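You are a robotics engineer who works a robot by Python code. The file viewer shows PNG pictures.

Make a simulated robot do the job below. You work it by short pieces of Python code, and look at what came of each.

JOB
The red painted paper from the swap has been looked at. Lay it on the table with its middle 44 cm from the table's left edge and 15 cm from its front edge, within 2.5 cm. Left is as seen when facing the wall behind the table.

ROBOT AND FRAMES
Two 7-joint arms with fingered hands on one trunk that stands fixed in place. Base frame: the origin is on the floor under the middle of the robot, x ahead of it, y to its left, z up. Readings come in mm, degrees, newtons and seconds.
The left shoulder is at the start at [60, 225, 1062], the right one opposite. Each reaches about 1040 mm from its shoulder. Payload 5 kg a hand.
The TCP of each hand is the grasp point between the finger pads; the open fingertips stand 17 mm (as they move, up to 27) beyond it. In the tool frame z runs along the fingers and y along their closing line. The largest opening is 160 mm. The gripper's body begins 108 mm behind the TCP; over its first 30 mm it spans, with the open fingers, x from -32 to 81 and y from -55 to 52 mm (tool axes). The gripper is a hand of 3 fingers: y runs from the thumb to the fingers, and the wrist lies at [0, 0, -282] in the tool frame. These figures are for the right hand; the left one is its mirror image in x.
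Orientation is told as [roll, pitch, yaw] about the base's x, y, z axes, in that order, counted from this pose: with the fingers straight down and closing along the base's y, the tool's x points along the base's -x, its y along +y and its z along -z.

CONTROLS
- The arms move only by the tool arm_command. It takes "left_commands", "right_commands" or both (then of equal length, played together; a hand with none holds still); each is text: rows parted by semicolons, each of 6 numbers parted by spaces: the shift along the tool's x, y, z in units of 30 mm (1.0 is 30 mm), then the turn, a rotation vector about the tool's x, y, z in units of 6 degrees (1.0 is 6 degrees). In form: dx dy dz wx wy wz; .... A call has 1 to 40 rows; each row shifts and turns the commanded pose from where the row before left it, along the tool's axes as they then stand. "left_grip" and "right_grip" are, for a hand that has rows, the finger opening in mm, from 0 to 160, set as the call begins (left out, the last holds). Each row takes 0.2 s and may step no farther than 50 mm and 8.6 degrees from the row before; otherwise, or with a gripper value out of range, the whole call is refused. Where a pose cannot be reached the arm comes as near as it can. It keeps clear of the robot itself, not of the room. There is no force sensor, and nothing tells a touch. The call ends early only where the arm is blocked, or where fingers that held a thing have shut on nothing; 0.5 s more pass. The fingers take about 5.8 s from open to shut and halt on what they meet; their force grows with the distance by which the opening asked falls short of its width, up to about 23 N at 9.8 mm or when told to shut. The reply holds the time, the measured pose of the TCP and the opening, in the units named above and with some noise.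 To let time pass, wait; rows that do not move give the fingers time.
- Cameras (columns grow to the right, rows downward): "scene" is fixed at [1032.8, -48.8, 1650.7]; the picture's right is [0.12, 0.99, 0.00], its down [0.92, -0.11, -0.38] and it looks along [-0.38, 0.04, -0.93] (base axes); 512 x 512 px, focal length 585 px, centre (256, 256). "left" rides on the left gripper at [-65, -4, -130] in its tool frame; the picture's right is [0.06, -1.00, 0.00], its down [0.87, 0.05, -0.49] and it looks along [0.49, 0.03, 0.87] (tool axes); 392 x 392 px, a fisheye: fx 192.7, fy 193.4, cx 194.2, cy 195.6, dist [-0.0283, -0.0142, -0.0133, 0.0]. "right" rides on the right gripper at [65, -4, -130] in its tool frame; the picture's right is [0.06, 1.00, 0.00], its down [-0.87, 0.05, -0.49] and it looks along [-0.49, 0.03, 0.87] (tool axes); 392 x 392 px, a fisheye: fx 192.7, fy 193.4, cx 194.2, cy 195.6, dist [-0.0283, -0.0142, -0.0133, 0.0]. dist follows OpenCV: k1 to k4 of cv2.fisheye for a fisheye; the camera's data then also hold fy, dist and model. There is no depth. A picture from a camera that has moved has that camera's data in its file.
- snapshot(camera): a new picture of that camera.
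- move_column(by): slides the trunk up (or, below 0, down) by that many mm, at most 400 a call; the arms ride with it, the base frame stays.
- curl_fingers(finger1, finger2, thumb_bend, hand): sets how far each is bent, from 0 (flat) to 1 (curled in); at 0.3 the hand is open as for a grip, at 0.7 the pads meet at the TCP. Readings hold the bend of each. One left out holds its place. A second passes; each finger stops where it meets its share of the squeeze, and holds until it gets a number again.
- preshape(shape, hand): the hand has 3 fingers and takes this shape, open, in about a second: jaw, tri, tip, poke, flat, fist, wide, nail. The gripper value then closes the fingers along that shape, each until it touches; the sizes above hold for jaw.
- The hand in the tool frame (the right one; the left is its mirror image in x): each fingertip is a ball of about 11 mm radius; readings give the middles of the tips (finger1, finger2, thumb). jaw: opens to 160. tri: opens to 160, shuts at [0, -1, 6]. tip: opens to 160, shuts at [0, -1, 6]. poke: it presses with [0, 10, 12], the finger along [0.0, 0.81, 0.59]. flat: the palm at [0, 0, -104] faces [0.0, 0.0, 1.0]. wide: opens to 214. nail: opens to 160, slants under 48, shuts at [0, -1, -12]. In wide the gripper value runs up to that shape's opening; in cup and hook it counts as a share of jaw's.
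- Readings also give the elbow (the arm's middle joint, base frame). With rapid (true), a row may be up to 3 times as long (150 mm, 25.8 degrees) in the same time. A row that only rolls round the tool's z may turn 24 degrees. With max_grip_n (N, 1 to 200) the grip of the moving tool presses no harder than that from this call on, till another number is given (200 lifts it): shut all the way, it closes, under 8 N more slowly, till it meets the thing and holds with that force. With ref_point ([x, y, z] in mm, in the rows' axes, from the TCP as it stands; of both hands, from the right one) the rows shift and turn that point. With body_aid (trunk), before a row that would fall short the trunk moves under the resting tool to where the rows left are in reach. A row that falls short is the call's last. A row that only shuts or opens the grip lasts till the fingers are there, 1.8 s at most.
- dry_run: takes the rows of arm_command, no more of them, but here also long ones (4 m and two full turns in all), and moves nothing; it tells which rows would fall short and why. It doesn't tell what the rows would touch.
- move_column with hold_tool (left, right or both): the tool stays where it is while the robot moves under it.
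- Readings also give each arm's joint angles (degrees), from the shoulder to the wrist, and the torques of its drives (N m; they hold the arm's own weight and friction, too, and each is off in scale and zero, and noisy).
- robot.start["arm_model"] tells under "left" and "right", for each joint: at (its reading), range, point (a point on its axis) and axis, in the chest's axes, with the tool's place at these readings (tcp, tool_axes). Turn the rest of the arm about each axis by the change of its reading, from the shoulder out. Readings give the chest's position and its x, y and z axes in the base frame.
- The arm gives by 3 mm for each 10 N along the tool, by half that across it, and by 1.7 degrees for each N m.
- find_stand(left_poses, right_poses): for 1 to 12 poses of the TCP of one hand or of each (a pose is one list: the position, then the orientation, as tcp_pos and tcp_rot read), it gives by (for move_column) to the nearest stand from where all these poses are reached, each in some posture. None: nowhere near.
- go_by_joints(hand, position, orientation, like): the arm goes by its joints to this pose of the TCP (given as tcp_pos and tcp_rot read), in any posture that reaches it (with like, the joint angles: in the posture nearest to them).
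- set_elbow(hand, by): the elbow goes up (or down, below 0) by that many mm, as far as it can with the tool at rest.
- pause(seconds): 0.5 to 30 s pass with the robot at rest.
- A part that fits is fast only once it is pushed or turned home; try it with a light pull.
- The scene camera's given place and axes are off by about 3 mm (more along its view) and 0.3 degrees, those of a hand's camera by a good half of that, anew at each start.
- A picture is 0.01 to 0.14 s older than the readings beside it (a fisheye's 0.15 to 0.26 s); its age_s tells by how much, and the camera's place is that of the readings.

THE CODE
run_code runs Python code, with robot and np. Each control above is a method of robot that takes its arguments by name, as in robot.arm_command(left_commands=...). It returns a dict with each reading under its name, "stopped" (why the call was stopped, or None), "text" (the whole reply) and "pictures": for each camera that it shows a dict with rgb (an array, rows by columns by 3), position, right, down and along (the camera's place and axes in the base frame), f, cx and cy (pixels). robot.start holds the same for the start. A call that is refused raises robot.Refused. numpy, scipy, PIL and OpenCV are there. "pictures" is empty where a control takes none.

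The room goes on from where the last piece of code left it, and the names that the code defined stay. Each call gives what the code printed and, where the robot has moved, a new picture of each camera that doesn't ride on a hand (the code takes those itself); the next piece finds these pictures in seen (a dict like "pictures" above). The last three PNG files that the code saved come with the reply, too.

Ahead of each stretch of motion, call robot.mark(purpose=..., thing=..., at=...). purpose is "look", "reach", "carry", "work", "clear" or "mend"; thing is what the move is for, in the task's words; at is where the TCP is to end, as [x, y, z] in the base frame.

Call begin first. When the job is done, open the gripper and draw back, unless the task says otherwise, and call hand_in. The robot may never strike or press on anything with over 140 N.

Request:
begin()

```text
The code runs in /workdir/runs/start0.
time: 0.0
left_tcp_pos: [670.3, 279.4, 921.7]
left_tcp_rot: [-0.1, 0.0, 0.0]
left_width: 159.9
left_shape: jaw
left_bend: [0.3, 0.3, 0.3]
left_fingertips: [[-15.0, 91.7, 6.1], [15.6, 90.9, 6.5], [-0.1, -92.7, 4.4]]
left_joint angles: [-3.8, 38.8, -6.5, 80.3, -38.5, 72.9, 77.2]
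left_joint torques: [-9.9, -23.65, 4.59, -7.8, 0.01, -0.34, 0.14]
left_elbow: [341.4, 306.6, 1338.3]
right_tcp_pos: [542.6, -269.6, 929.6]
right_tcp_rot: [0.0, -0.1, 0.0]
right_width: 160.0
right_shape: jaw
right_bend: [0.3, 0.3, 0.3]
right_fingertips: [[14.9, 89.8, 5.9], [-14.8, 89.8, 7.1], [0.9, -92.1, 5.5]]
right_joint angles: [2.5, 22.5, 4.3, 108.3, -44.3, 62.2, -87.9]
right_joint torques: [-4.56, -14.45, 5.33, -5.23, -0.13, 0.05, 0.0]
right_elbow: [248.4, -354.2, 1395.2]
trunk travel left (down, up): [-450.0, 140.0]
chest position: [0.9, 0.5, 1061.8]
chest axes: [[1.0, 0.0, -0.0001], [0.0, 1.0, 0.0], [0.0001, 0.0, 1.0]]
at 0 s; pictures: scene
```

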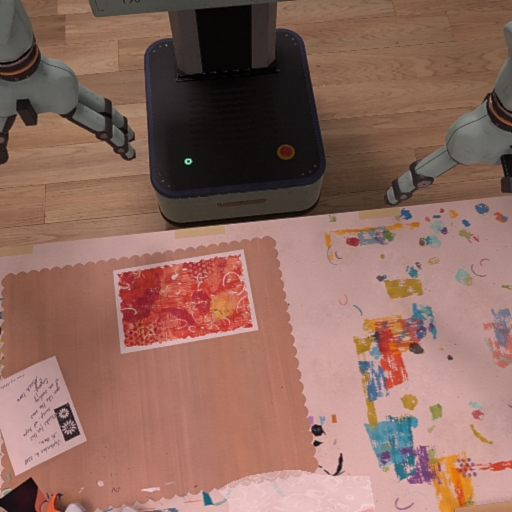

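```python
from PIL import Image
import cv2, pickle
print(robot.start.keys())
print(robot.start['text'])
print(robot.start['arm_model'])
P={}
for c in ['scene','left','right']:
    r=robot.snapshot(camera=c)
    p=r['pictures'][c]; P[c]=p
    print(c,{k:v for k,v in p.items() if k!='rgb'})
    Image.fromarray(p['rgb']).resize((1024,1024),Image.LANCZOS).save(f'{c}0.png')
P0=P
```

```text
dict_keys(['stopped', 'text', 'time', 'left_tcp_pos', 'left_tcp_rot', 'left_width', 'left_shape', 'left_bend', 'left_fingertips', 'left_joint angles', 'left_joint torques', 'left_elbow', 'right_tcp_pos', 'right_tcp_rot', 'right_width', 'right_shape', 'right_bend', 'right_fingertips', 'right_joint angles', 'right_joint torques', 'right_elbow', 'trunk travel left (down, up)', 'chest position', 'chest axes', 'pictures', 'arm_model'])
time: 0.0
left_tcp_pos: [670.3, 279.4, 921.7]
left_tcp_rot: [-0.1, 0.0, 0.0]
left_width: 159.9
left_shape: jaw
left_bend: [0.3, 0.3, 0.3]
left_fingertips: [[-15.0, 91.7, 6.1], [15.6, 90.9, 6.5], [-0.1, -92.7, 4.4]]
left_joint angles: [-3.8, 38.8, -6.5, 80.3, -38.5, 72.9, 77.2]
left_joint torques: [-9.9, -23.65, 4.59, -7.8, 0.01, -0.34, 0.14]
left_elbow: [341.4, 306.6, 1338.3]
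right_tcp_pos: [542.6, -269.6, 929.6]
right_tcp_rot: [0.0, -0.1, 0.0]
right_width: 160.0
right_shape: jaw
right_bend: [0.3, 0.3, 0.3]
right_fingertips: [[14.9, 89.8, 5.9], [-14.8, 89.8, 7.1], [0.9, -92.1, 5.5]]
right_joint angles: [2.5, 22.5, 4.3, 108.3, -44.3, 62.2, -87.9]
right_joint torques: [-4.56, -14.45, 5.33, -5.23, -0.13, 0.05, 0.0]
right_elbow: [248.4, -354.2, 1395.2]
trunk travel left (down, up): [-450.0, 140.0]
chest position: [0.9, 0.5, 1061.8]
chest axes: [[1.0, 0.0, -0.0001], [0.0, 1.0, 0.0], [0.0001, 0.0, 1.0]]
{'left': {'at': [-3.8, 38.81, -6.47, 80.27, -38.47, 72.86, 77.25], 'range': [[-129.0, 129.0], [-84.0, 118.0], [-147.0, 147.0], [2.0, 147.0], [-164.0, 164.0], [-164.0, 164.0], [-172.0, 172.0]], 'point': [[59.9, 166.3, -160.3], [59.9, 224.8, 0.1], [135.2, 252.3, 90.0], [341.4, 310.4, 276.3], [459.1, 307.2, 255.6], [669.3, 279.5, 142.5], [669.3, 279.5, 72.5]], 'axis': [[-0.0001, 0.3429, 0.9394], [0.0663, 0.9373, -0.3421], [-0.6252, -0.2282, -0.7463], [-0.0218, 0.961, -0.2756], [-0.8746, 0.1152, 0.471], [-0.1913, 0.8446, 0.5001], [-0.0002, 0.0, 1.0]], 'slides': [False, False, False, False, False, False, False], 'tcp': [669.3, 279.5, -139.2], 'tool_axes': [[-1.0, -0.0001, -0.0002], [-0.0001, 1.0, 0.0], [0.0002, 0.0, -1.0]]}, 'right': {'at': [2.54, 22.53, 4.27, 108.28, -44.28, 62.17, -87.89], 'range': [[-129.0, 129.0], [-84.0, 118.0], [-147.0, 147.0], [2.0, 147.0], [-164.0, 164.0], [-164.0, 164.0], [-172.0, 172.0]], 'point': [[59.9, -166.3, -160.3], [59.9, -224.8, 0.1], [106.0, -264.9, 103.9], [249.5, -352.1, 332.8], [360.5, -333.2, 292.5], [542.4, -271.0, 148.4], [542.4, -271.0, 78.4]], 'axis': [[0.0001, 0.3429, -0.9394], [0.0442, 0.9385, 0.3426], [0.3827, -0.3327, 0.8619], [-0.0247, 0.9289, 0.3695], [0.757, 0.2588, -0.6001], [-0.0315, 0.8654, -0.5001],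 [0.0002, 0.0001, -1.0]], 'slides': [False, False, False, False, False, False, False], 'tcp': [542.5, -270.9, -133.4], 'tool_axes': [[-1.0, 0.0003, -0.0002], [0.0003, 1.0, 0.0001], [0.0002, 0.0001, -1.0]]}}
scene {'position': array([1032.8,  -48.8, 1650.7]), 'right': array([0.1153, 0.9933, 0.    ]), 'down': array([ 0.9194, -0.1067, -0.3785]), 'along': array([-0.376 ,  0.0437, -0.9256]), 'f': 584.6, 'cx': 256.0, 'cy': 256.0, 'age_s': 0.023}
left {'position': array([ 734.7,  275.4, 1053.5]), 'right': array([-0.0626, -0.9981,  0.    ]), 'down': array([-0.8689,  0.0546,  0.4919]), 'along': array([-0.491 ,  0.0307, -0.8707]), 'f': 192.7, 'cx': 194.2, 'cy': 195.6, 'fy': 193.4, 'dist': array([-0.0283, -0.0142, -0.0133,  0.    ]), 'model': 'fisheye', 'age_s': 0.184}
right {'position': array([ 476.5, -275.3, 1058.9]), 'right': array([-6.240e-02,  9.981e-01,  3.000e-04]), 'down': array([0.8696, 0.0542, 0.4909]), 'along': array([ 0.4898,  0.031 , -0.8712]), 'f': 192.7, 'cx': 194.2, 'cy': 195.6, 'fy': 193.4, 'dist': array([-0.0283, -0.0142, -0.0133,  0.    ]), 'model': 'fisheye', 'age_s': 0.222}
at 0 s; pictures: scene0.png, left0.png, right0.png
```

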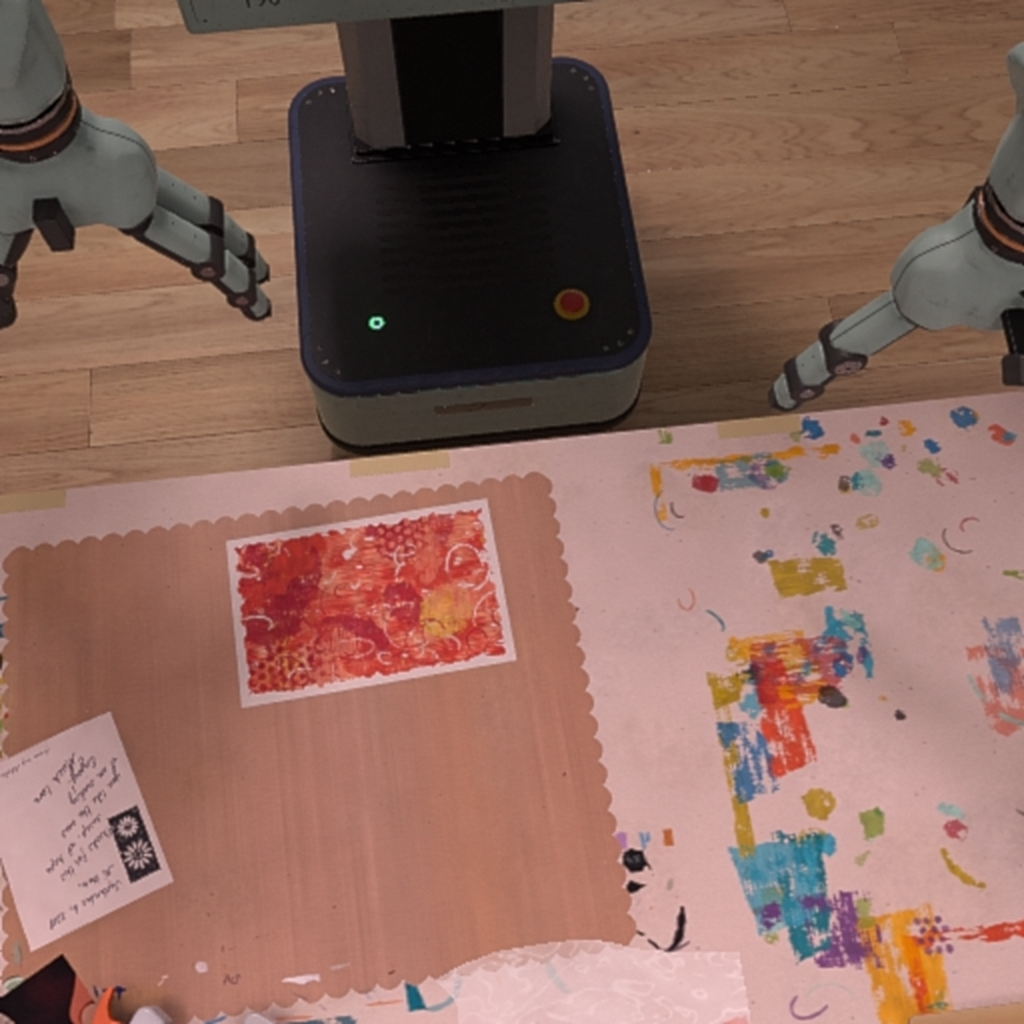

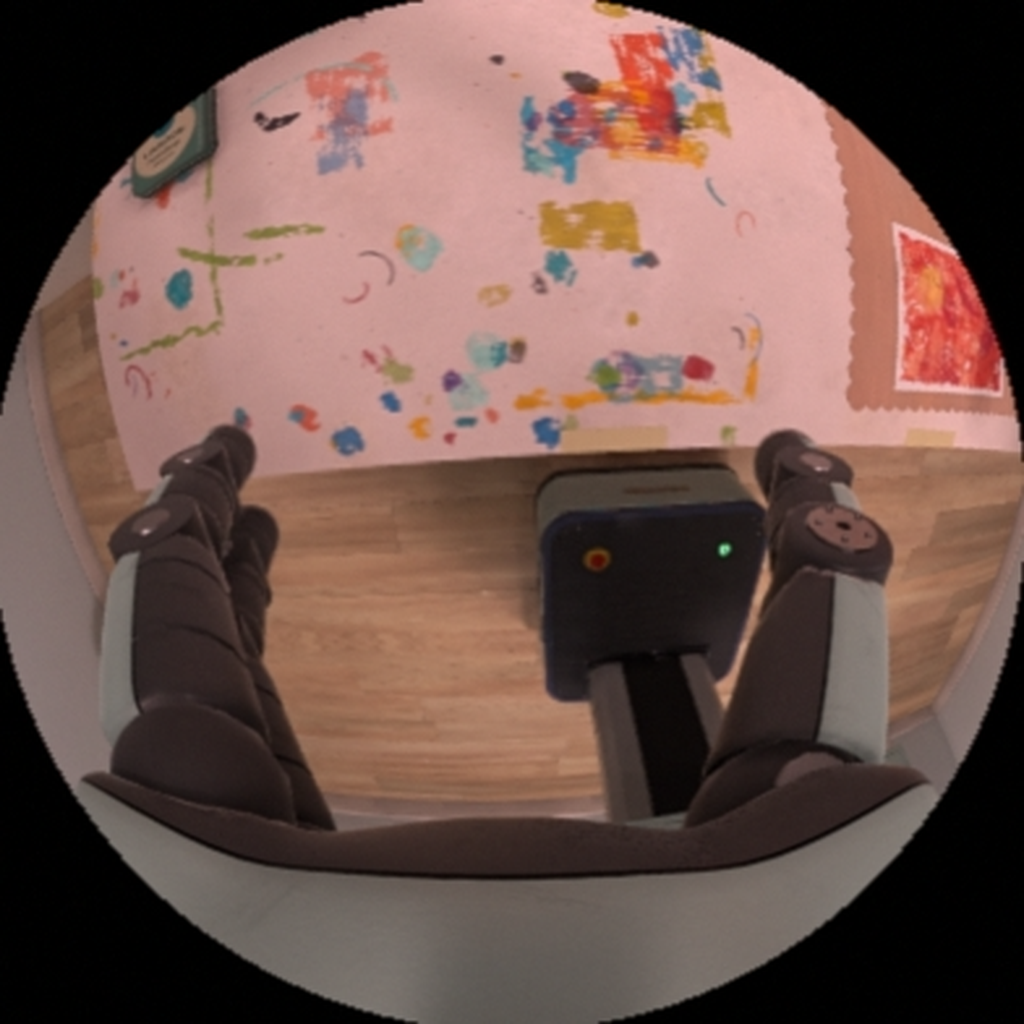

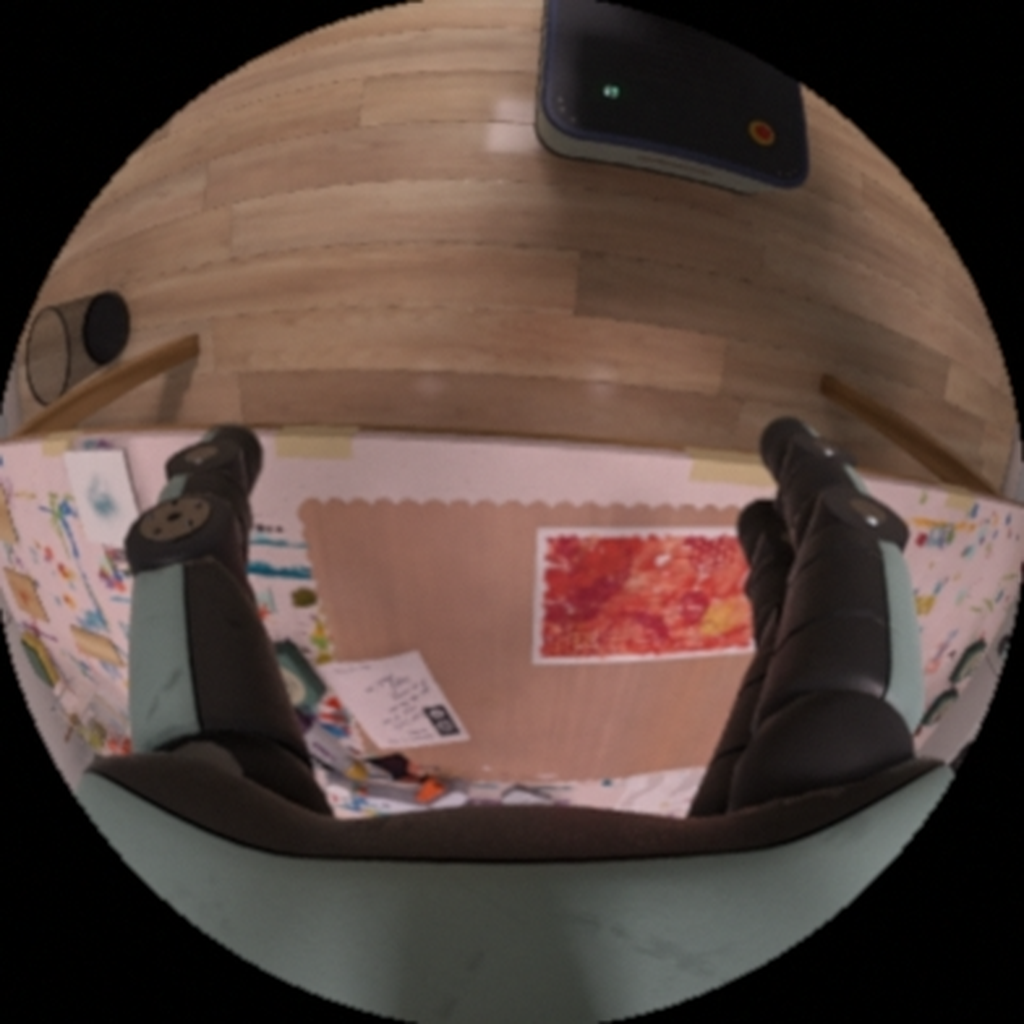

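```python
def ray(p,u,v):
    if p.get('model')=='fisheye':
        K=np.array([[p['f'],0,p['cx']],[0,p['fy'],p['cy']],[0,0,1.]])
        x=(u-p['cx'])/p['f']; y=(v-p['cy'])/p['fy']; td=np.hypot(x,y); k=p['dist']
        t=td
        for i in range(30):
            f=t*(1+k[0]*t**2+k[1]*t**4+k[2]*t**6+k[3]*t**8)-td
            t-=f/(1+3*k[0]*t**2+5*k[1]*t**4+7*k[2]*t**6)
        d=np.array([x/td*np.sin(t),y/td*np.sin(t),np.cos(t)])
    else:
        d=np.array([(u-p['cx'])/p['f'],(v-p['cy'])/p['f'],1.]); d/=np.linalg.norm(d)
    return d[0]*p['right']+d[1]*p['down']+d[2]*p['along']
def proj(p,X):
    X=np.asarray(X,float)-p['position']
    x=X@p['right'];y=X@p['down'];z=X@p['along']
    if p.get('model')=='fisheye':
        r=np.hypot(x,y)+1e-9;t=np.arctan2(r,z);k=p['dist']
        td=t*(1+k[0]*t**2+k[1]*t**4+k[2]*t**6)
        td=np.where(t>1.25,10,td)
        return np.stack([p['cx']+p['f']*td*x/r,p['cy']+p['fy']*td*y/r],-1)
    return np.stack([p['cx']+p['f']*x/z,p['cy']+p['f']*y/z],-1)
def onz(p,u,v,z):
    d=ray(p,u,v); return p['position']+d*(z-p['position'][2])/d[2]
def tri(obs):
    A=np.zeros((3,3));b=np.zeros(3)
    for p,u,v in obs:
        d=ray(p,u,v);M=np.eye(3)-np.outer(d,d);A+=M;b+=M@p['position']
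    X=np.linalg.solve(A,b)
    return X,[np.round(proj(p,X)-[u,v],2) for p,u,v in obs]
def crop(p,u0,v0,u1,v1,name,s=8):
    im=p['rgb'][v0:v1,u0:u1]
    im=cv2.resize(im,None,fx=s,fy=s,interpolation=cv2.INTER_CUBIC)
    Image.fromarray(im).save(name)
def S(u,v): return ((u+.5)/2-.5,(v+.5)/2-.5)
def F(u,v): return ((u+.5)*392/1024-.5,(v+.5)*392/1024-.5)
s,l,r=P['scene'],P['left'],P['right']
print(tri([(s,*S(226,541)),(r,*F(537,528))]))
print(tri([(s,*S(242,707)),(r,*F(533,663))]))
print(tri([(s,*S(487,499)),(l,*F(895,389))]))
print(tri([(s,*S(516,659)),(l,*F(893,223))]))
print(tri([(s,*S(705,482)),(l,*F(698,368))]))
print(tri([(s,*S(963,416)),(l,*F(347,440))]))
print(tri([(s,*S(900,714)),(l,*F(497,59))]))
print(tri([(s,*S(765,512)),(l,*F(632,319))]))
def top(p,z,x0=500,x1=1200,y0=-700,y1=800,res=1.0):
    xs=np.arange(x1,x0,-res);ys=np.arange(y1,y0,-res)
    X,Y=np.meshgrid(xs,ys,indexing='ij')
    uv=proj(p,np.stack([X,Y,np.full_like(X,z,dtype=float)],-1)).astype(np.float32)
    return cv2.remap(p['rgb'],uv[...,0],uv[...,1],cv2.INTER_CUBIC)
```

```text
(array([ 663.76717564, -243.33670189,  747.97427544]), [array([ 0.53, -0.24]), array([-0.41,  0.13])])
(array([ 804.30318252, -233.73215118,  747.66434995]), [array([ 0.86, -0.35]), array([-0.53,  0.16])])
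(array([654.74127362, -26.07444701, 752.04125868]), [array([0.15, 0.83]), array([0.08, 0.68])])
(array([793.16548713, -17.82444988, 752.24447809]), [array([0.24, 0.49]), array([0.17, 0.41])])
(array([660.139482  , 157.64122364, 751.04961325]), [array([0.26, 0.88]), array([0.2, 0.9])])
(array([622.4866034 , 391.25067355, 746.76229311]), [array([0.32, 0.76]), array([0.27, 0.77])])
(array([870.48210006, 273.00765727, 752.47557754]), [array([0.33, 0.12]), array([0.29, 0.15])])
(array([691.96078931, 202.45409941, 750.87185352]), [array([0.21, 0.5 ]), array([0.18, 0.54])])
at 0 s; pictures: none, as the robot has not moved
```

```python
def grid(im,x1=1200,y1=800,res=1.0,step=100):
    im=im.copy()
    for x in range(int(x1//step*step),0,-step):
        i=int((x1-x)/res)
        if i>=im.shape[0]:break
        cv2.line(im,(0,i),(im.shape[1],i),(0,255,255),1);cv2.putText(im,str(x),(2,i-2),0,0.4,(255,255,0))
    for y in range(int(y1//step*step),-2000,-step):
        j=int((y1-y)/res)
        if j>=im.shape[1]:break
        cv2.line(im,(j,0),(j,im.shape[0]),(0,255,255),1);cv2.putText(im,str(y),(j+2,12),0,0.4,(255,255,0))
    return im
for c in P:
    Image.fromarray(grid(top(P[c],750,y0=-700,y1=900),y1=900)).save(f'top_{c}.png')
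```

```text
at 0 s; pictures: top_scene.png, top_left.png, top_right.png
```

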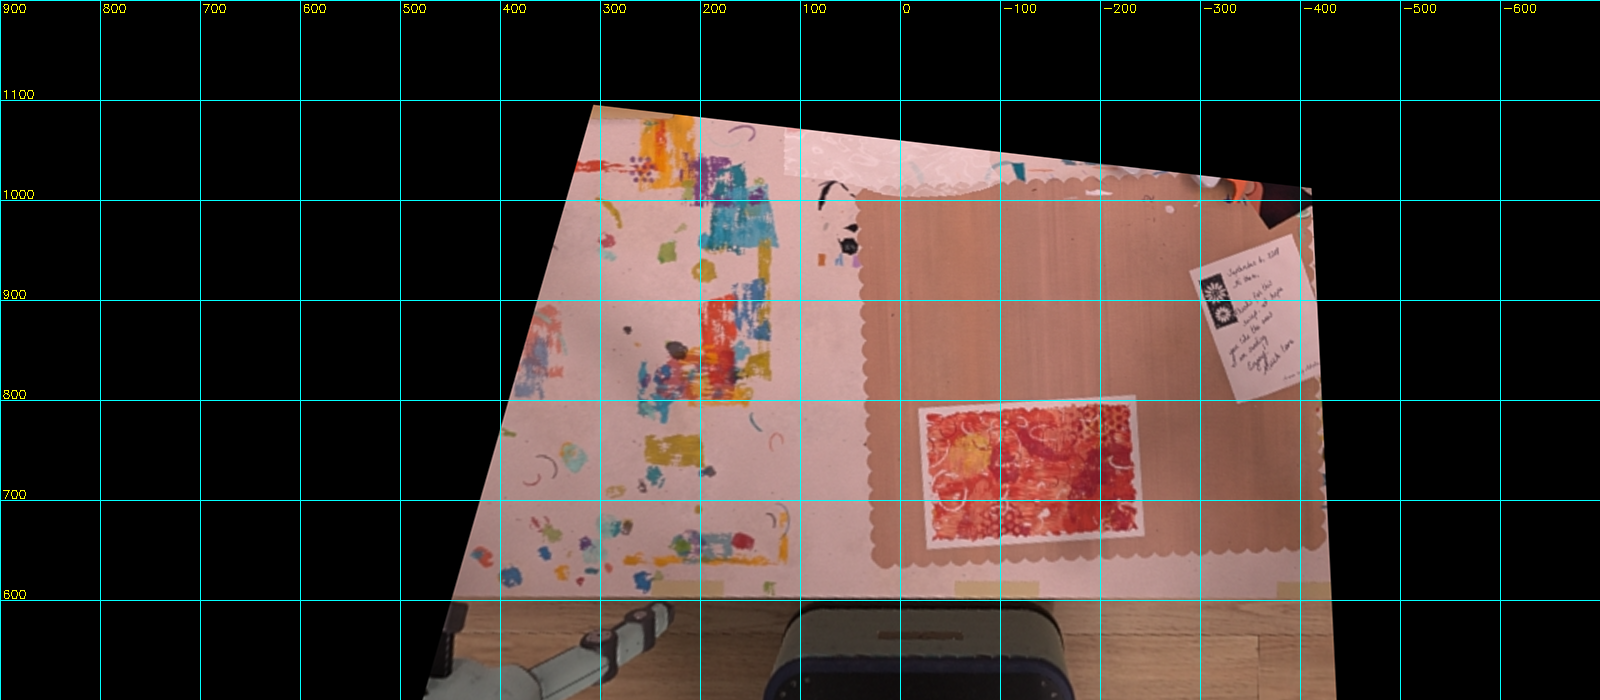

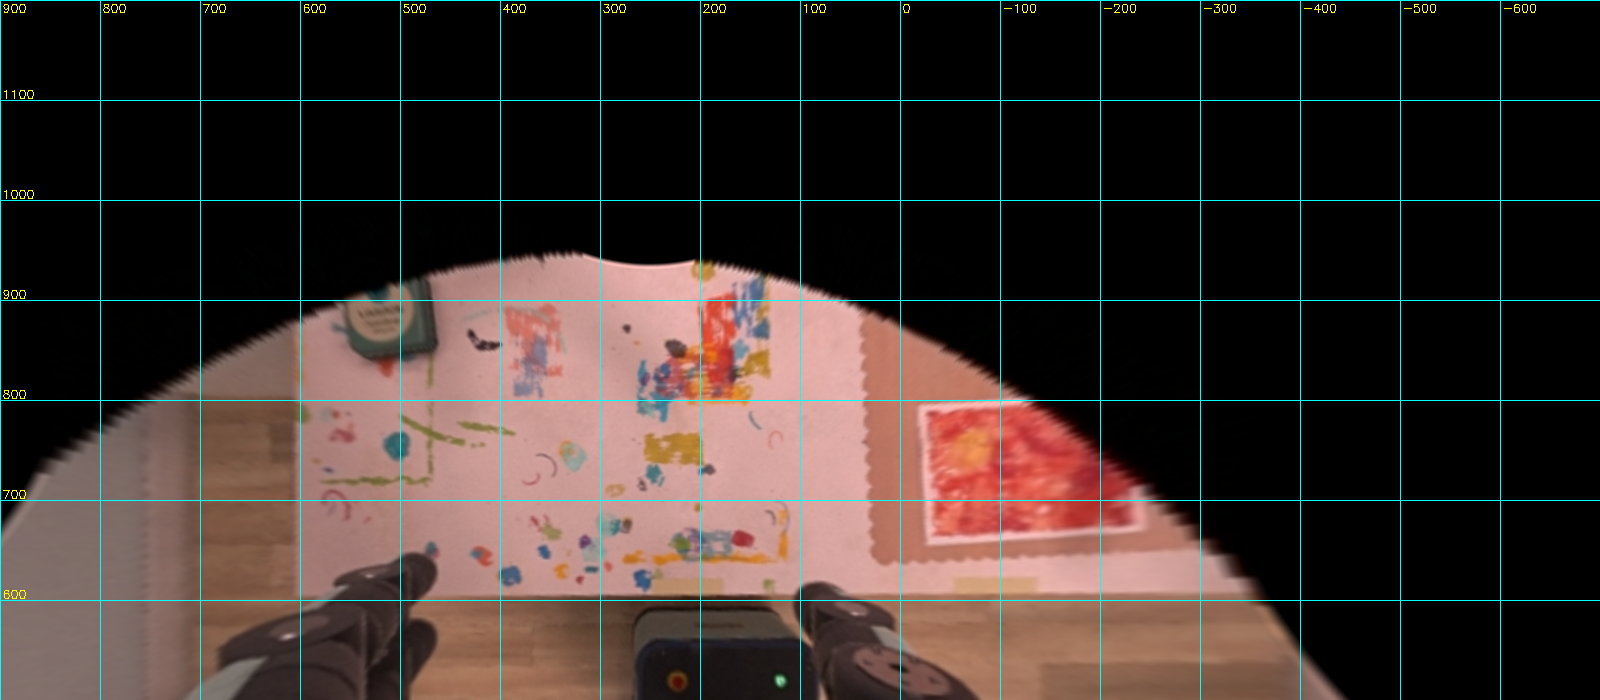

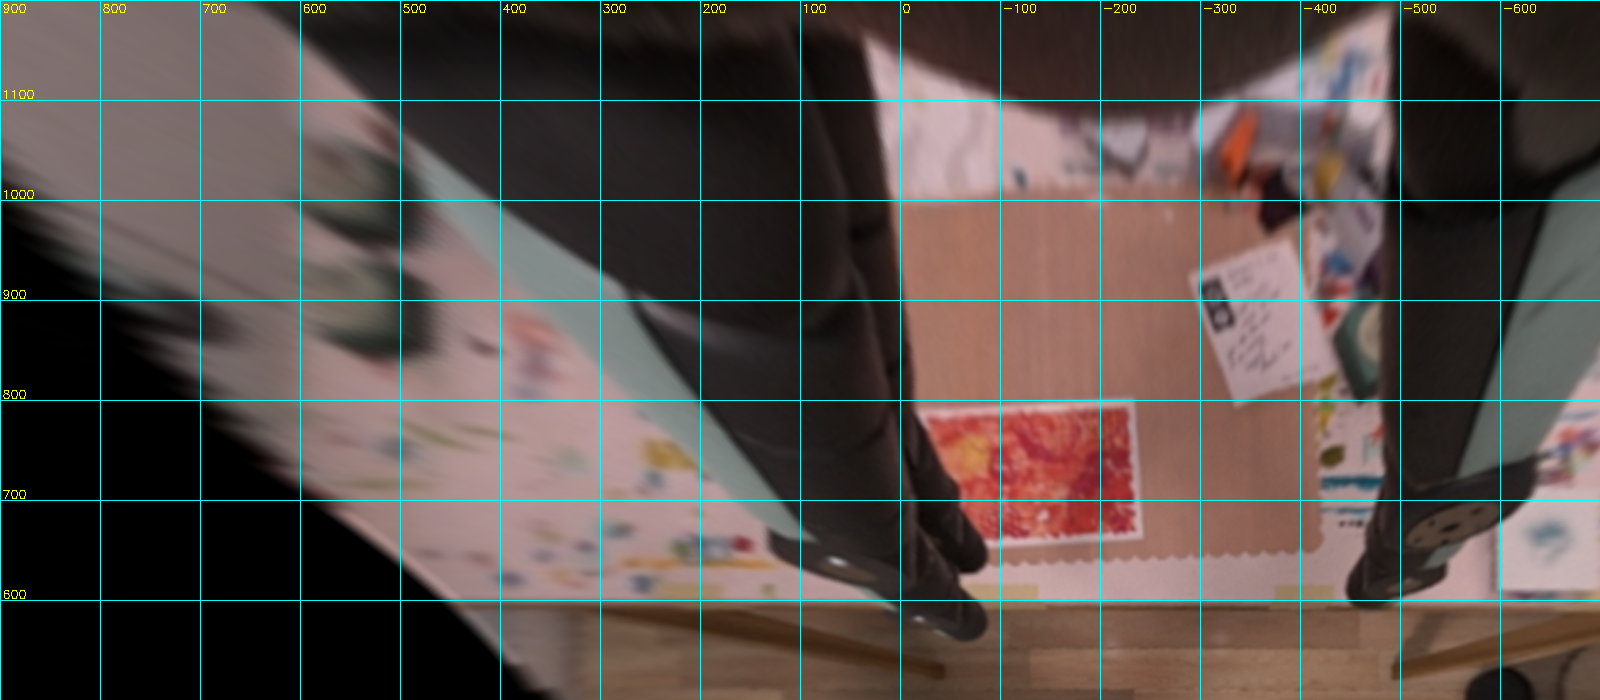

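```python
def avg(c,n=6):
    rs=[robot.snapshot(camera=c) for i in range(n)]
    ps=[r['pictures'][c] for r in rs]
    p=dict(ps[0]); p['rgb']=np.clip(np.mean([q['rgb'].astype(float) for q in ps],0)+.5,0,255).astype(np.uint8)
    for k in ['position','right','down','along']: p[k]=np.mean([q[k] for q in ps],0)
    return p,rs
A={}
for c in ['scene','left','right']:
    A[c],rs=avg(c)
    print(c,{k:v for k,v in A[c].items() if k in['position','right','down','along']})
print(rs[-1]['text'])
crop(A['scene'],100,225,310,370,'c1.png',6)
crop(A['left'],10,40,130,200,'c2.png',6)
crop(A['right'],170,150,320,270,'c3.png',8)
```

```text
scene {'position': array([1032.8,  -48.8, 1650.7]), 'right': array([0.1153, 0.9933, 0.    ]), 'down': array([ 0.9194, -0.1067, -0.3785]), 'along': array([-0.376 ,  0.0437, -0.9256])}
left {'position': array([ 734.7,  275.4, 1053.5]), 'right': array([-0.0626, -0.9981,  0.    ]), 'down': array([-0.8689,  0.0546,  0.4919]), 'along': array([-0.491 ,  0.0307, -0.8707])}
right {'position': array([ 476.5, -275.3, 1058.9]), 'right': array([-6.240e-02,  9.981e-01,  3.000e-04]), 'down': array([0.8696, 0.0542, 0.4909]), 'along': array([ 0.4898,  0.031 , -0.8712])}
taken
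at 0 s; pictures: c1.png, c2.png, c3.png
```

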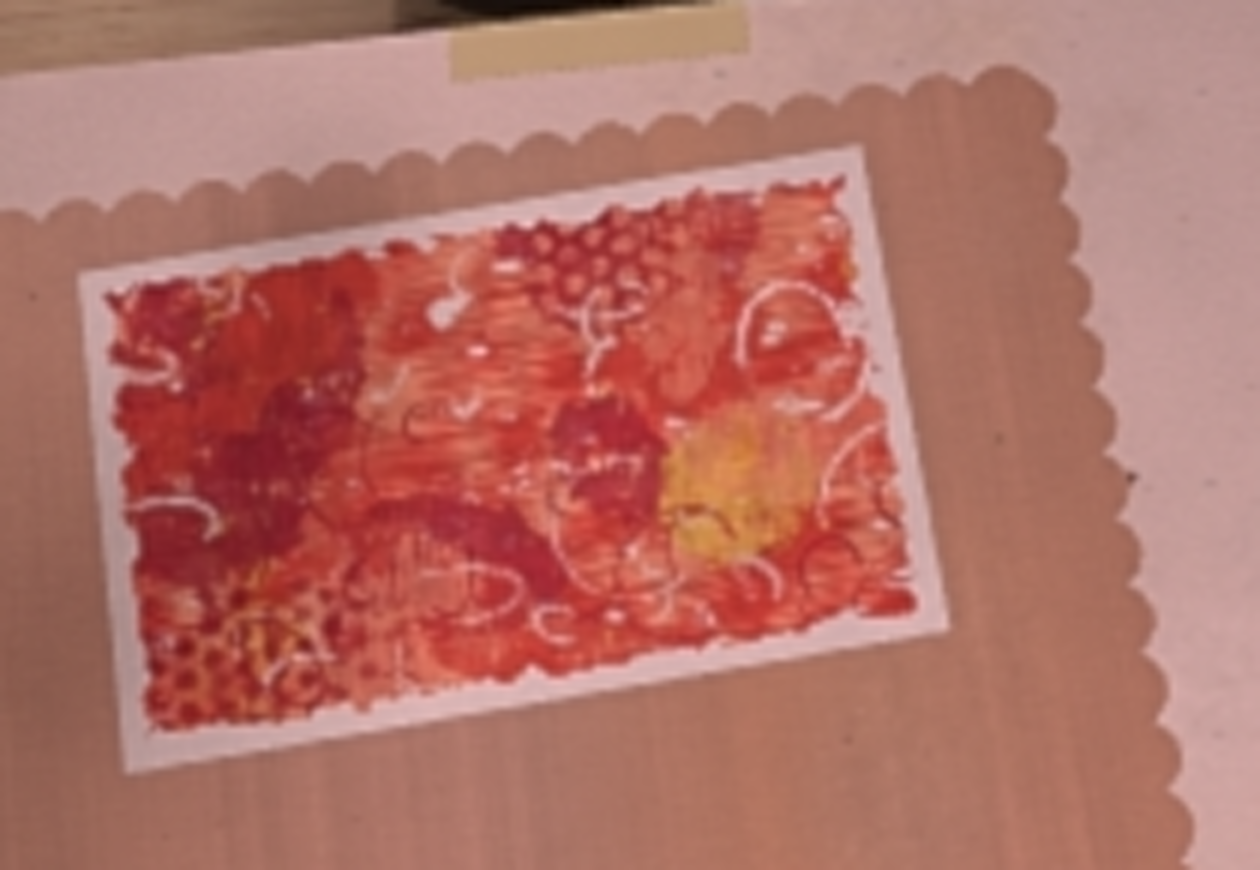

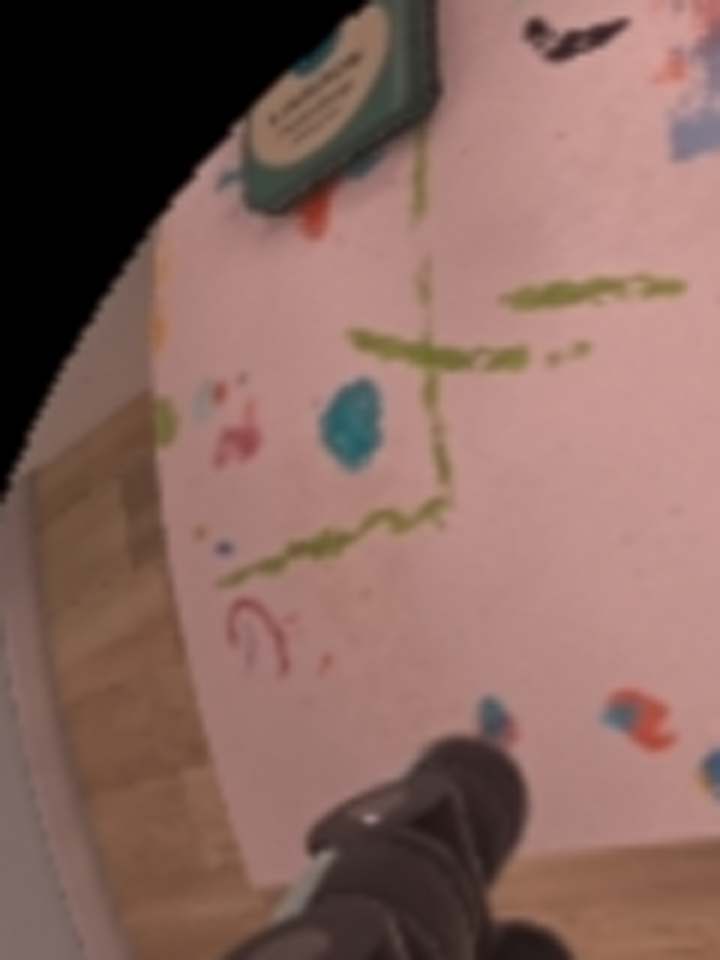

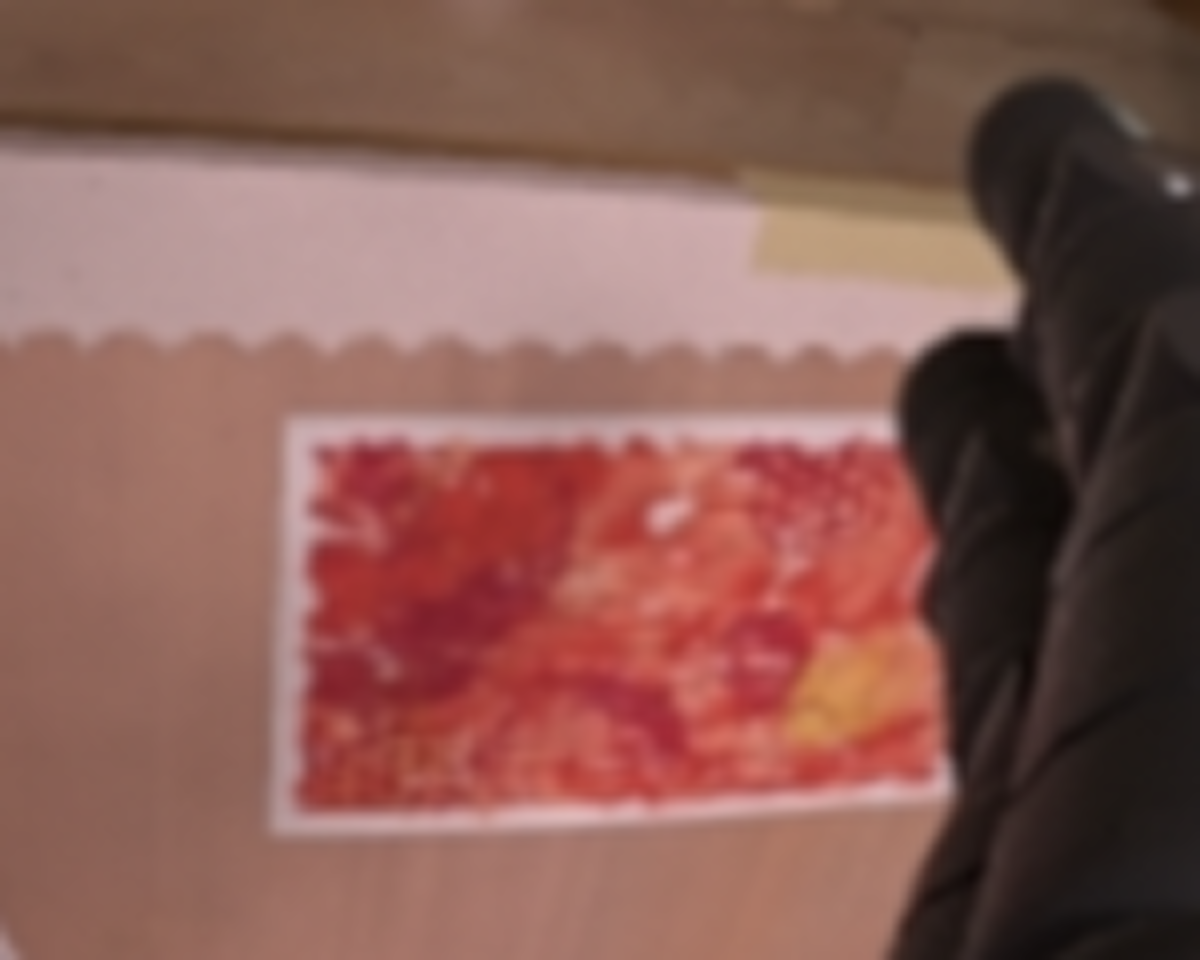

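```python
from scipy.spatial.transform import Rotation as Ro
def C(u,v,u0,v0,s): return (u0+(u+.5)/s-.5, v0+(v+.5)/s-.5)
cs=[C(u,v,100,225,6) for u,v in [(78,272),(862,145),(950,629),(125,774)]]
W=np.array([onz(A['scene'],*c,750) for c in cs]);print(W,W.mean(0),[np.linalg.norm(W[i]-W[i-1]) for i in range(4)])
for u,v in [(255,889),(215,760),(185,650),(165,520),(152,400),(155,250),(530,856),(715,838)]:
    print(onz(A['left'],*C(u,v,10,40,6),750))
R0=np.diag([-1.,1,-1])
def Rm(rpy): return Ro.from_euler('xyz',rpy,degrees=True).as_matrix()@R0
def rows(p0,Ra,way):
    out=[];p=np.array(p0,float);R=Ra
    for q,Rq in way:
        d=R.T@(np.array(q)-p)/30; w=Ro.from_matrix(R.T@Rq).as_rotvec(degrees=True)/6
        out.append(' '.join(f'{x:.4f}' for x in [*d,*w])); p=np.array(q,float);R=Rq
    return '; '.join(out)
p0=np.array(robot.start['left_tcp_pos'])
print(robot.dry_run(left_commands=rows(p0,R0,[([728,-120,800],R0),([728,-120,772],R0),([740,30,772],R0),([751,175,772],R0),([720,230,900],R0)]))['text'])
```

```text
[[ 664.27537043 -243.9727665   750.        ]
 [ 651.43858626  -25.95294625  750.        ]
 [ 792.00494389  -17.74097831  750.        ]
 [ 805.7333858  -235.06656311  750.        ]] [ 728.3630716  -130.68331354  750.        ] [np.float64(141.73810557017327), np.float64(218.39740166075532), np.float64(140.8060272643905), np.float64(217.75876544224315)]
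[603.64424648 603.21469011 750.        ]
[656.35071076 603.25317155 750.        ]
[699.82824648 605.21562476 750.        ]
[749.85479765 603.80725416 750.        ]
[798.03927273 605.47821794 750.        ]
[863.01723203 606.32212221 750.        ]
[604.34265198 468.52043951 750.        ]
[604.63149663 401.83491029 750.        ]
every row is in reach
left fingertips at the last pose, as now bent (base frame): [[734.0, 321.0, 895.0], [704.0, 321.0, 895.0], [719.0, 138.0, 896.0]]
at 0 s; pictures: scene
```

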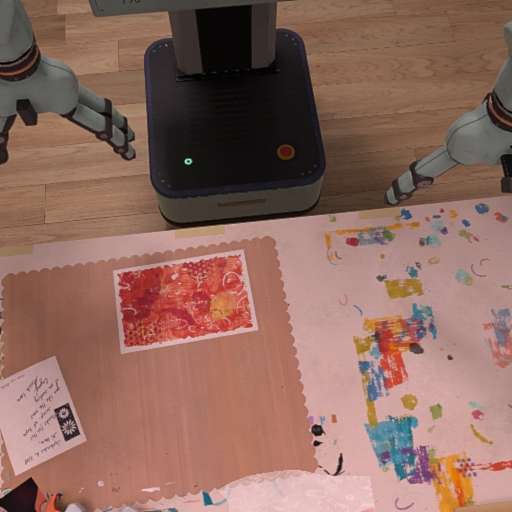

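```python
def ease(n,a=0.3):
    t=np.linspace(0,1,1001); v=np.minimum(1,np.minimum(t,1-t)/a); v=np.sin(v*np.pi/2); s=np.cumsum(v); s=(s-s[0])/(s[-1]-s[0])
    return np.interp(np.arange(1,n+1)/n,t,s)
def bez(pts,ss):
    t=np.linspace(0,1,500)[:,None]; q=[np.array(p,float)*np.ones_like(t) for p in pts]
    while len(q)>1: q=[(1-t)*a+t*b for a,b in zip(q[:-1],q[1:])]
    q=q[0]; L=np.r_[0,np.cumsum(np.linalg.norm(np.diff(q,axis=0),axis=1))]
    return np.stack([np.interp(ss*L[-1],L,q[:,i]) for i in range(3)],1)
cmd={'p':np.array([670.2,279.7,922.2]),'rpy':np.zeros(3)}
log=[]
def show(r):
    for k in ['stopped','time','left_tcp_pos','left_tcp_rot','left_width','left_fingertips','left_joint angles','left_joint torques','chest position']: print(k,r.get(k))
    R=Rm(r['left_tcp_rot']); print('tips',np.round(np.array(r['left_tcp_pos'])+np.array(r['left_fingertips'])@R.T,1).tolist())
def go(pts,rpy,n,a=0.3,**kw):
    ss=ease(n,a); q=bez([cmd['p']]+list(pts),ss); rpy=np.array(rpy,float)
    way=[(qq,Rm(cmd['rpy']+(rpy-cmd['rpy'])*s)) for qq,s in zip(q,ss)]
    r=robot.arm_command(left_commands=rows(cmd['p'],Rm(cmd['rpy']),way),**kw)
    cmd['p']=q[-1];cmd['rpy']=rpy; log.append(r); print('cmd',cmd); show(r); return r
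robot.mark(purpose='reach',thing='red painted paper',at=[728,-118,772])
r=go([[700,80,915],[728,-118,900],[728,-118,800]],[0,0,3.5],14,left_grip=120)
print(r['text'])
L1,_=avg('left',4)
Image.fromarray(L1['rgb']).resize((1024,1024),Image.LANCZOS).save('l1.png')
```

```text
cmd {'p': array([ 728., -118.,  800.]), 'rpy': array([0. , 0. , 3.5])}
stopped None
time 3.4
left_tcp_pos [726.5, -119.6, 801.3]
left_tcp_rot [-0.1, 0.0, 3.3]
left_width 119.0
left_fingertips [[-14.7, 70.2, 7.3], [15.0, 69.3, 6.6], [0.4, -71.7, 4.9]]
left_joint angles [-27.9, 84.5, -6.7, 28.1, -38.8, 91.9, 96.3]
left_joint torques [-11.5, -31.65, 2.49, -9.25, 0.09, -0.34, 0.21]
chest position [0.9, 0.4, 1061.6]
tips [[737.1, -48.7, 793.9], [707.5, -51.3, 794.6], [730.2, -191.2, 796.5]]
time: 3.4
left_tcp_pos: [726.5, -119.6, 801.3]
left_tcp_rot: [-0.1, 0.0, 3.3]
left_width: 119.0
left_shape: jaw
left_bend: [0.4, 0.4, 0.41]
left_fingertips: [[-14.7, 70.2, 7.3], [15.0, 69.3, 6.6], [0.4, -71.7, 4.9]]
left_joint angles: [-27.9, 84.5, -6.7, 28.1, -38.8, 91.9, 96.3]
left_joint torques: [-11.5, -31.65, 2.49, -9.25, 0.09, -0.34, 0.21]
left_elbow: [421.4, 51.5, 1127.8]
right_tcp_pos: [542.6, -269.7, 929.5]
right_tcp_rot: [0.0, -0.1, 0.0]
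right_width: 160.0
right_shape: jaw
right_bend: [0.3, 0.3, 0.3]
right_fingertips: [[14.9, 89.8, 5.9], [-14.8, 89.8, 7.1], [0.9, -92.1, 5.5]]
right_joint angles: [2.5, 22.5, 4.3, 108.2, -44.3, 62.2, -87.9]
right_joint torques: [-4.99, -14.13, 5.19, -5.28, -0.08, 0.0, -0.01]
right_elbow: [248.3, -352.3, 1392.6]
left joints allow a turn about the tool's z of: [270.0, -80.0]
trunk travel left (down, up): [-450.0, 140.0]
chest position: [0.9, 0.4, 1061.6]
chest axes: [[1.0, 0.0, -0.0001], [0.0, 1.0, 0.0001], [0.0001, -0.0001, 1.0]]
at 3 s; pictures: scene, l1.png
```

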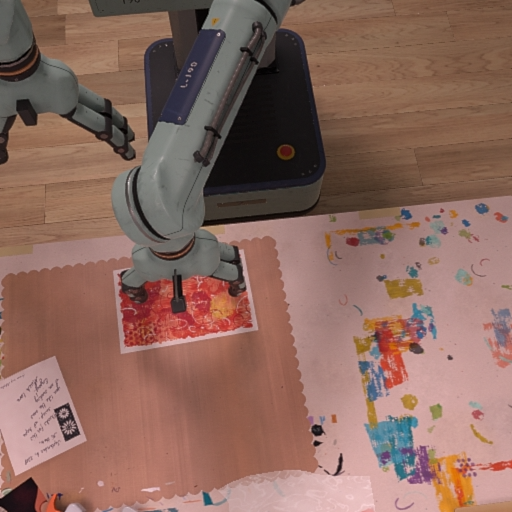

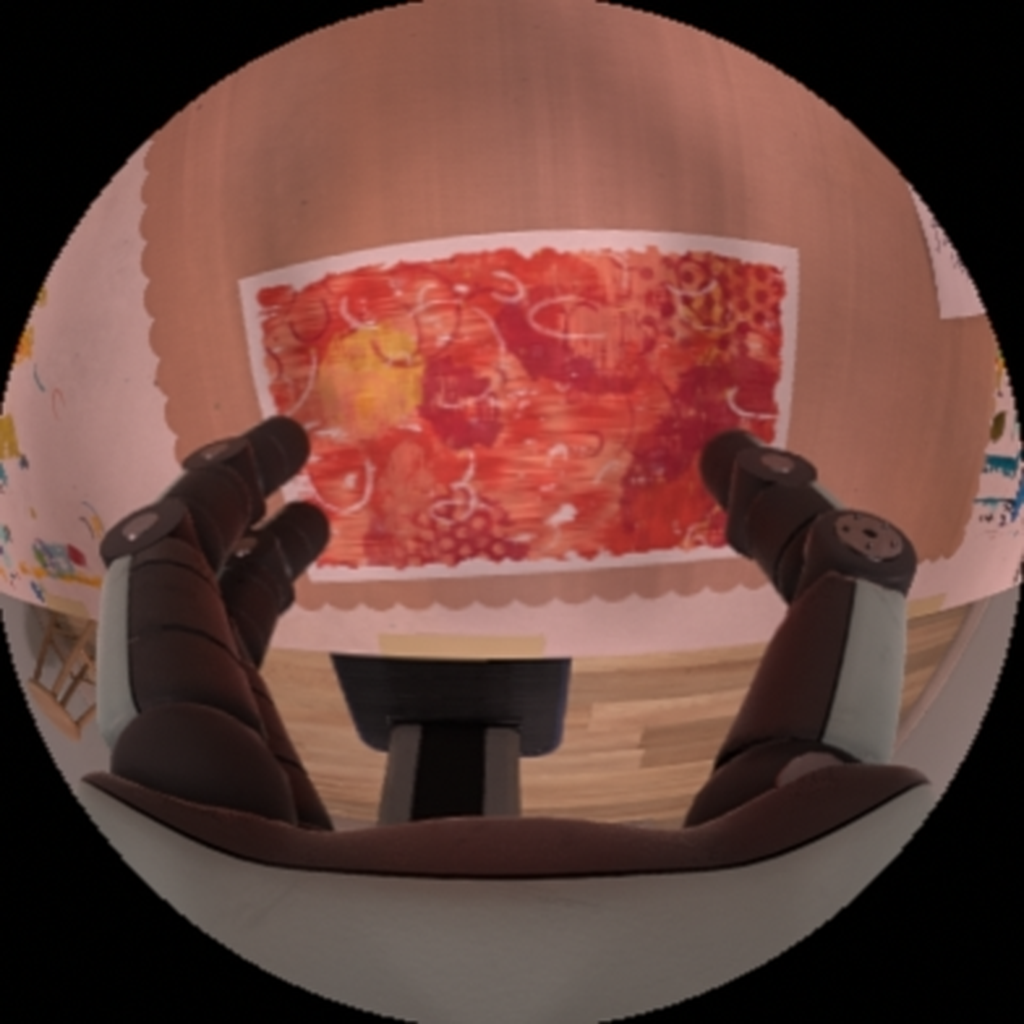

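```python
print({k:v for k,v in L1.items() if k!='rgb'})
def match(pa,pb,x,y,z=750,h=22,m=10,res=0.5):
    a=top(pa,z,x-h,x+h,y-h,y+h,res).astype(np.float32); b=top(pb,z,x-h-m,x+h+m,y-h-m,y+h+m,res).astype(np.float32)
    a=cv2.GaussianBlur(a,(0,0),1.5);b=cv2.GaussianBlur(b,(0,0),1.5)
    c=cv2.matchTemplate(b,a,cv2.TM_CCOEFF_NORMED); i,j=np.unravel_index(c.argmax(),c.shape); q=c[i,j]
    di=dj=0
    if 0<i<c.shape[0]-1 and 0<j<c.shape[1]-1:
        di=.5*(c[i-1,j]-c[i+1,j])/(c[i-1,j]-2*q+c[i+1,j]);dj=.5*(c[i,j-1]-c[i,j+1])/(c[i,j-1]-2*q+c[i,j+1])
    return np.array([x+m-(i+di)*res,y+m-(j+dj)*res,z]),q
src=[];dst=[]
for x,y in [(785,-25),(785,-70),(785,-120),(790,-170),(795,-225),(750,-70),(745,-120),(750,-170),(755,-220),(700,-90),(700,-130),(700,-170),(665,-80),(665,-120),(670,-160),(615,-60),(615,-135)]:
    X,q=match(A['scene'],L1,x,y)
    T=tri([(A['scene'],*proj(A['scene'],[x,y,750])),(L1,*proj(L1,X))])
    X2,q2=match(L1,A['left'],X[0],X[1]); T2=tri([(A['left'],*proj(A['left'],X2)),(L1,*proj(L1,X))])
    X3,q3=match(L1,A['right'],X[0],X[1]); T3=tri([(A['right'],*proj(A['right'],X3)),(L1,*proj(L1,X))])
    print(x,y,np.round(X[:2]-[x,y],1),round(q,2),'|',round(q2,2),np.round(T2[0],1),'|',round(q3,2),np.round(T3[0],1))
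    src.append([x,y]);dst.append(X[:2])
M,_=cv2.estimateAffinePartial2D(np.array(src,np.float32),np.array(dst,np.float32));sc=np.hypot(*M[0,:2]);print(M,sc)
h1=L1['position'][2]-750;h0=900.7
print('z from scale',750+(sc-1)/(sc/h1-1/h0))
```

```text
{'position': array([ 794. , -121. ,  930.4]), 'right': array([-0.0058, -1.    , -0.0013]), 'down': array([-0.8705,  0.0044,  0.4921]), 'along': array([-0.492 ,  0.0039, -0.8706]), 'f': 192.7, 'cx': 194.2, 'cy': 195.6, 'fy': 193.4, 'dist': array([-0.0283, -0.0142, -0.0133,  0.    ]), 'model': 'fisheye', 'age_s': 0.177}
785 -25 [3.3 1.8] 0.91 | 0.88 [788.2 -24.  751.2] | 0.16 [789.  -24.5 744.8]
785 -70 [3.4 1.3] 0.96 | 0.93 [788.3 -69.2 751.1] | 0.9 [788.1 -66.6 743.7]
785 -120 [3.6 1.1] 0.99 | 0.59 [ 788.1 -119.   741.8] | 0.91 [ 787.8 -117.8  744.3]
790 -170 [3.6 1.1] 0.95 | 0.07 [ 797.6 -165.9  759.2] | 0.92 [ 792.7 -168.6  745.4]
795 -225 [3.8 0.9] 0.97 | 0.19 [ 802.4 -228.7  741.3] | 0.94 [ 797.8 -224.6  746. ]
750 -70 [3.5 1.3] 0.87 | 0.82 [753.7 -69.1 750.9] | 0.82 [752.1 -66.4 745.3]
745 -120 [3.4 1.2] 0.98 | 0.89 [ 748.5 -119.   750.4] | 0.9 [ 746.7 -117.8  745.3]
750 -170 [3.6 1.1] 0.93 | 0.45 [ 752.6 -170.   747.4] | 0.89 [ 752.  -168.7  745.7]
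755 -220 [3.8 0.9] 0.98 | -0.04 [ 764.4 -211.5  761.8] | 0.96 [ 757.1 -219.4  746.1]
700 -90 [3.2 1.2] 0.93 | 0.76 [703.5 -89.  750.2] | 0.74 [701.  -87.6 746. ]
700 -130 [3.5 1.1] 0.94 | 0.85 [ 703.9 -129.   750.4] | 0.89 [ 701.  -128.2  745.9]
700 -170 [3.6 1.1] 0.97 | 0.93 [ 704.3 -168.7  751.1] | 0.96 [ 701.  -168.8  746.1]
665 -80 [3.  1.2] 0.98 | 0.96 [668.9 -79.1 750.7] | 0.15 [667.1 -81.7 745.7]
665 -120 [3.3 1. ] 0.98 | 0.94 [ 668.8 -119.1  750.3] | 0.96 [ 665.2 -118.1  746.3]
670 -160 [3.4 1.2] 0.99 | 0.95 [ 674.1 -158.8  750.6] | 0.97 [ 670.4 -158.6  746.3]
615 -60 [3.8 0.8] 0.99 | 0.94 [618.9 -59.4 750. ] | 0.43 [612.6 -59.5 741.3]
615 -135 [4.2 3.8] 0.98 | 0.94 [ 623.5 -131.4  756. ] | 0.91 [ 614.1 -134.6  742.8]
[[ 1.00158088e+00 -1.73519986e-03  2.12273136e+00]
 [ 1.73519986e-03  1.00158088e+00  7.64821938e-02]] 1.001582387896719
z from scale 750.3562523556436
at 3 s; pictures: none, as the robot has not moved
```

```python
robot.mark(purpose='reach',thing='red painted paper',at=[729,-118,765])
r=go([[729,-118,764.7]],[0.5,0,3.5],5,a=0.45)
L2,_=avg('left',3)
print(L2['position'])
Image.fromarray(L2['rgb']).resize((1024,1024),Image.LANCZOS).save('l2.png')
```

```text
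cmd {'p': array([ 729. , -118. ,  764.7]), 'rpy': array([0.5, 0. , 3.5])}
stopped None
time 4.6
left_tcp_pos [729.9, -119.3, 768.3]
left_tcp_rot [0.4, -0.2, 3.3]
left_width 118.9
left_fingertips [[-14.7, 70.2, 7.3], [15.0, 69.3, 6.6], [0.4, -71.7, 4.9]]
left_joint angles [-27.2, 87.6, -6.9, 26.6, -38.3, 89.7, 97.1]
left_joint torques [-9.86, -27.46, 1.35, -7.42, 0.15, -0.52, 0.14]
chest position [0.5, 0.5, 1061.7]
tips [[740.6, -48.3, 761.5], [711.0, -50.9, 762.1], [733.6, -190.9, 762.9]]
[ 794.4 -122.   898.7]
at 5 s; pictures: scene, l2.png
```

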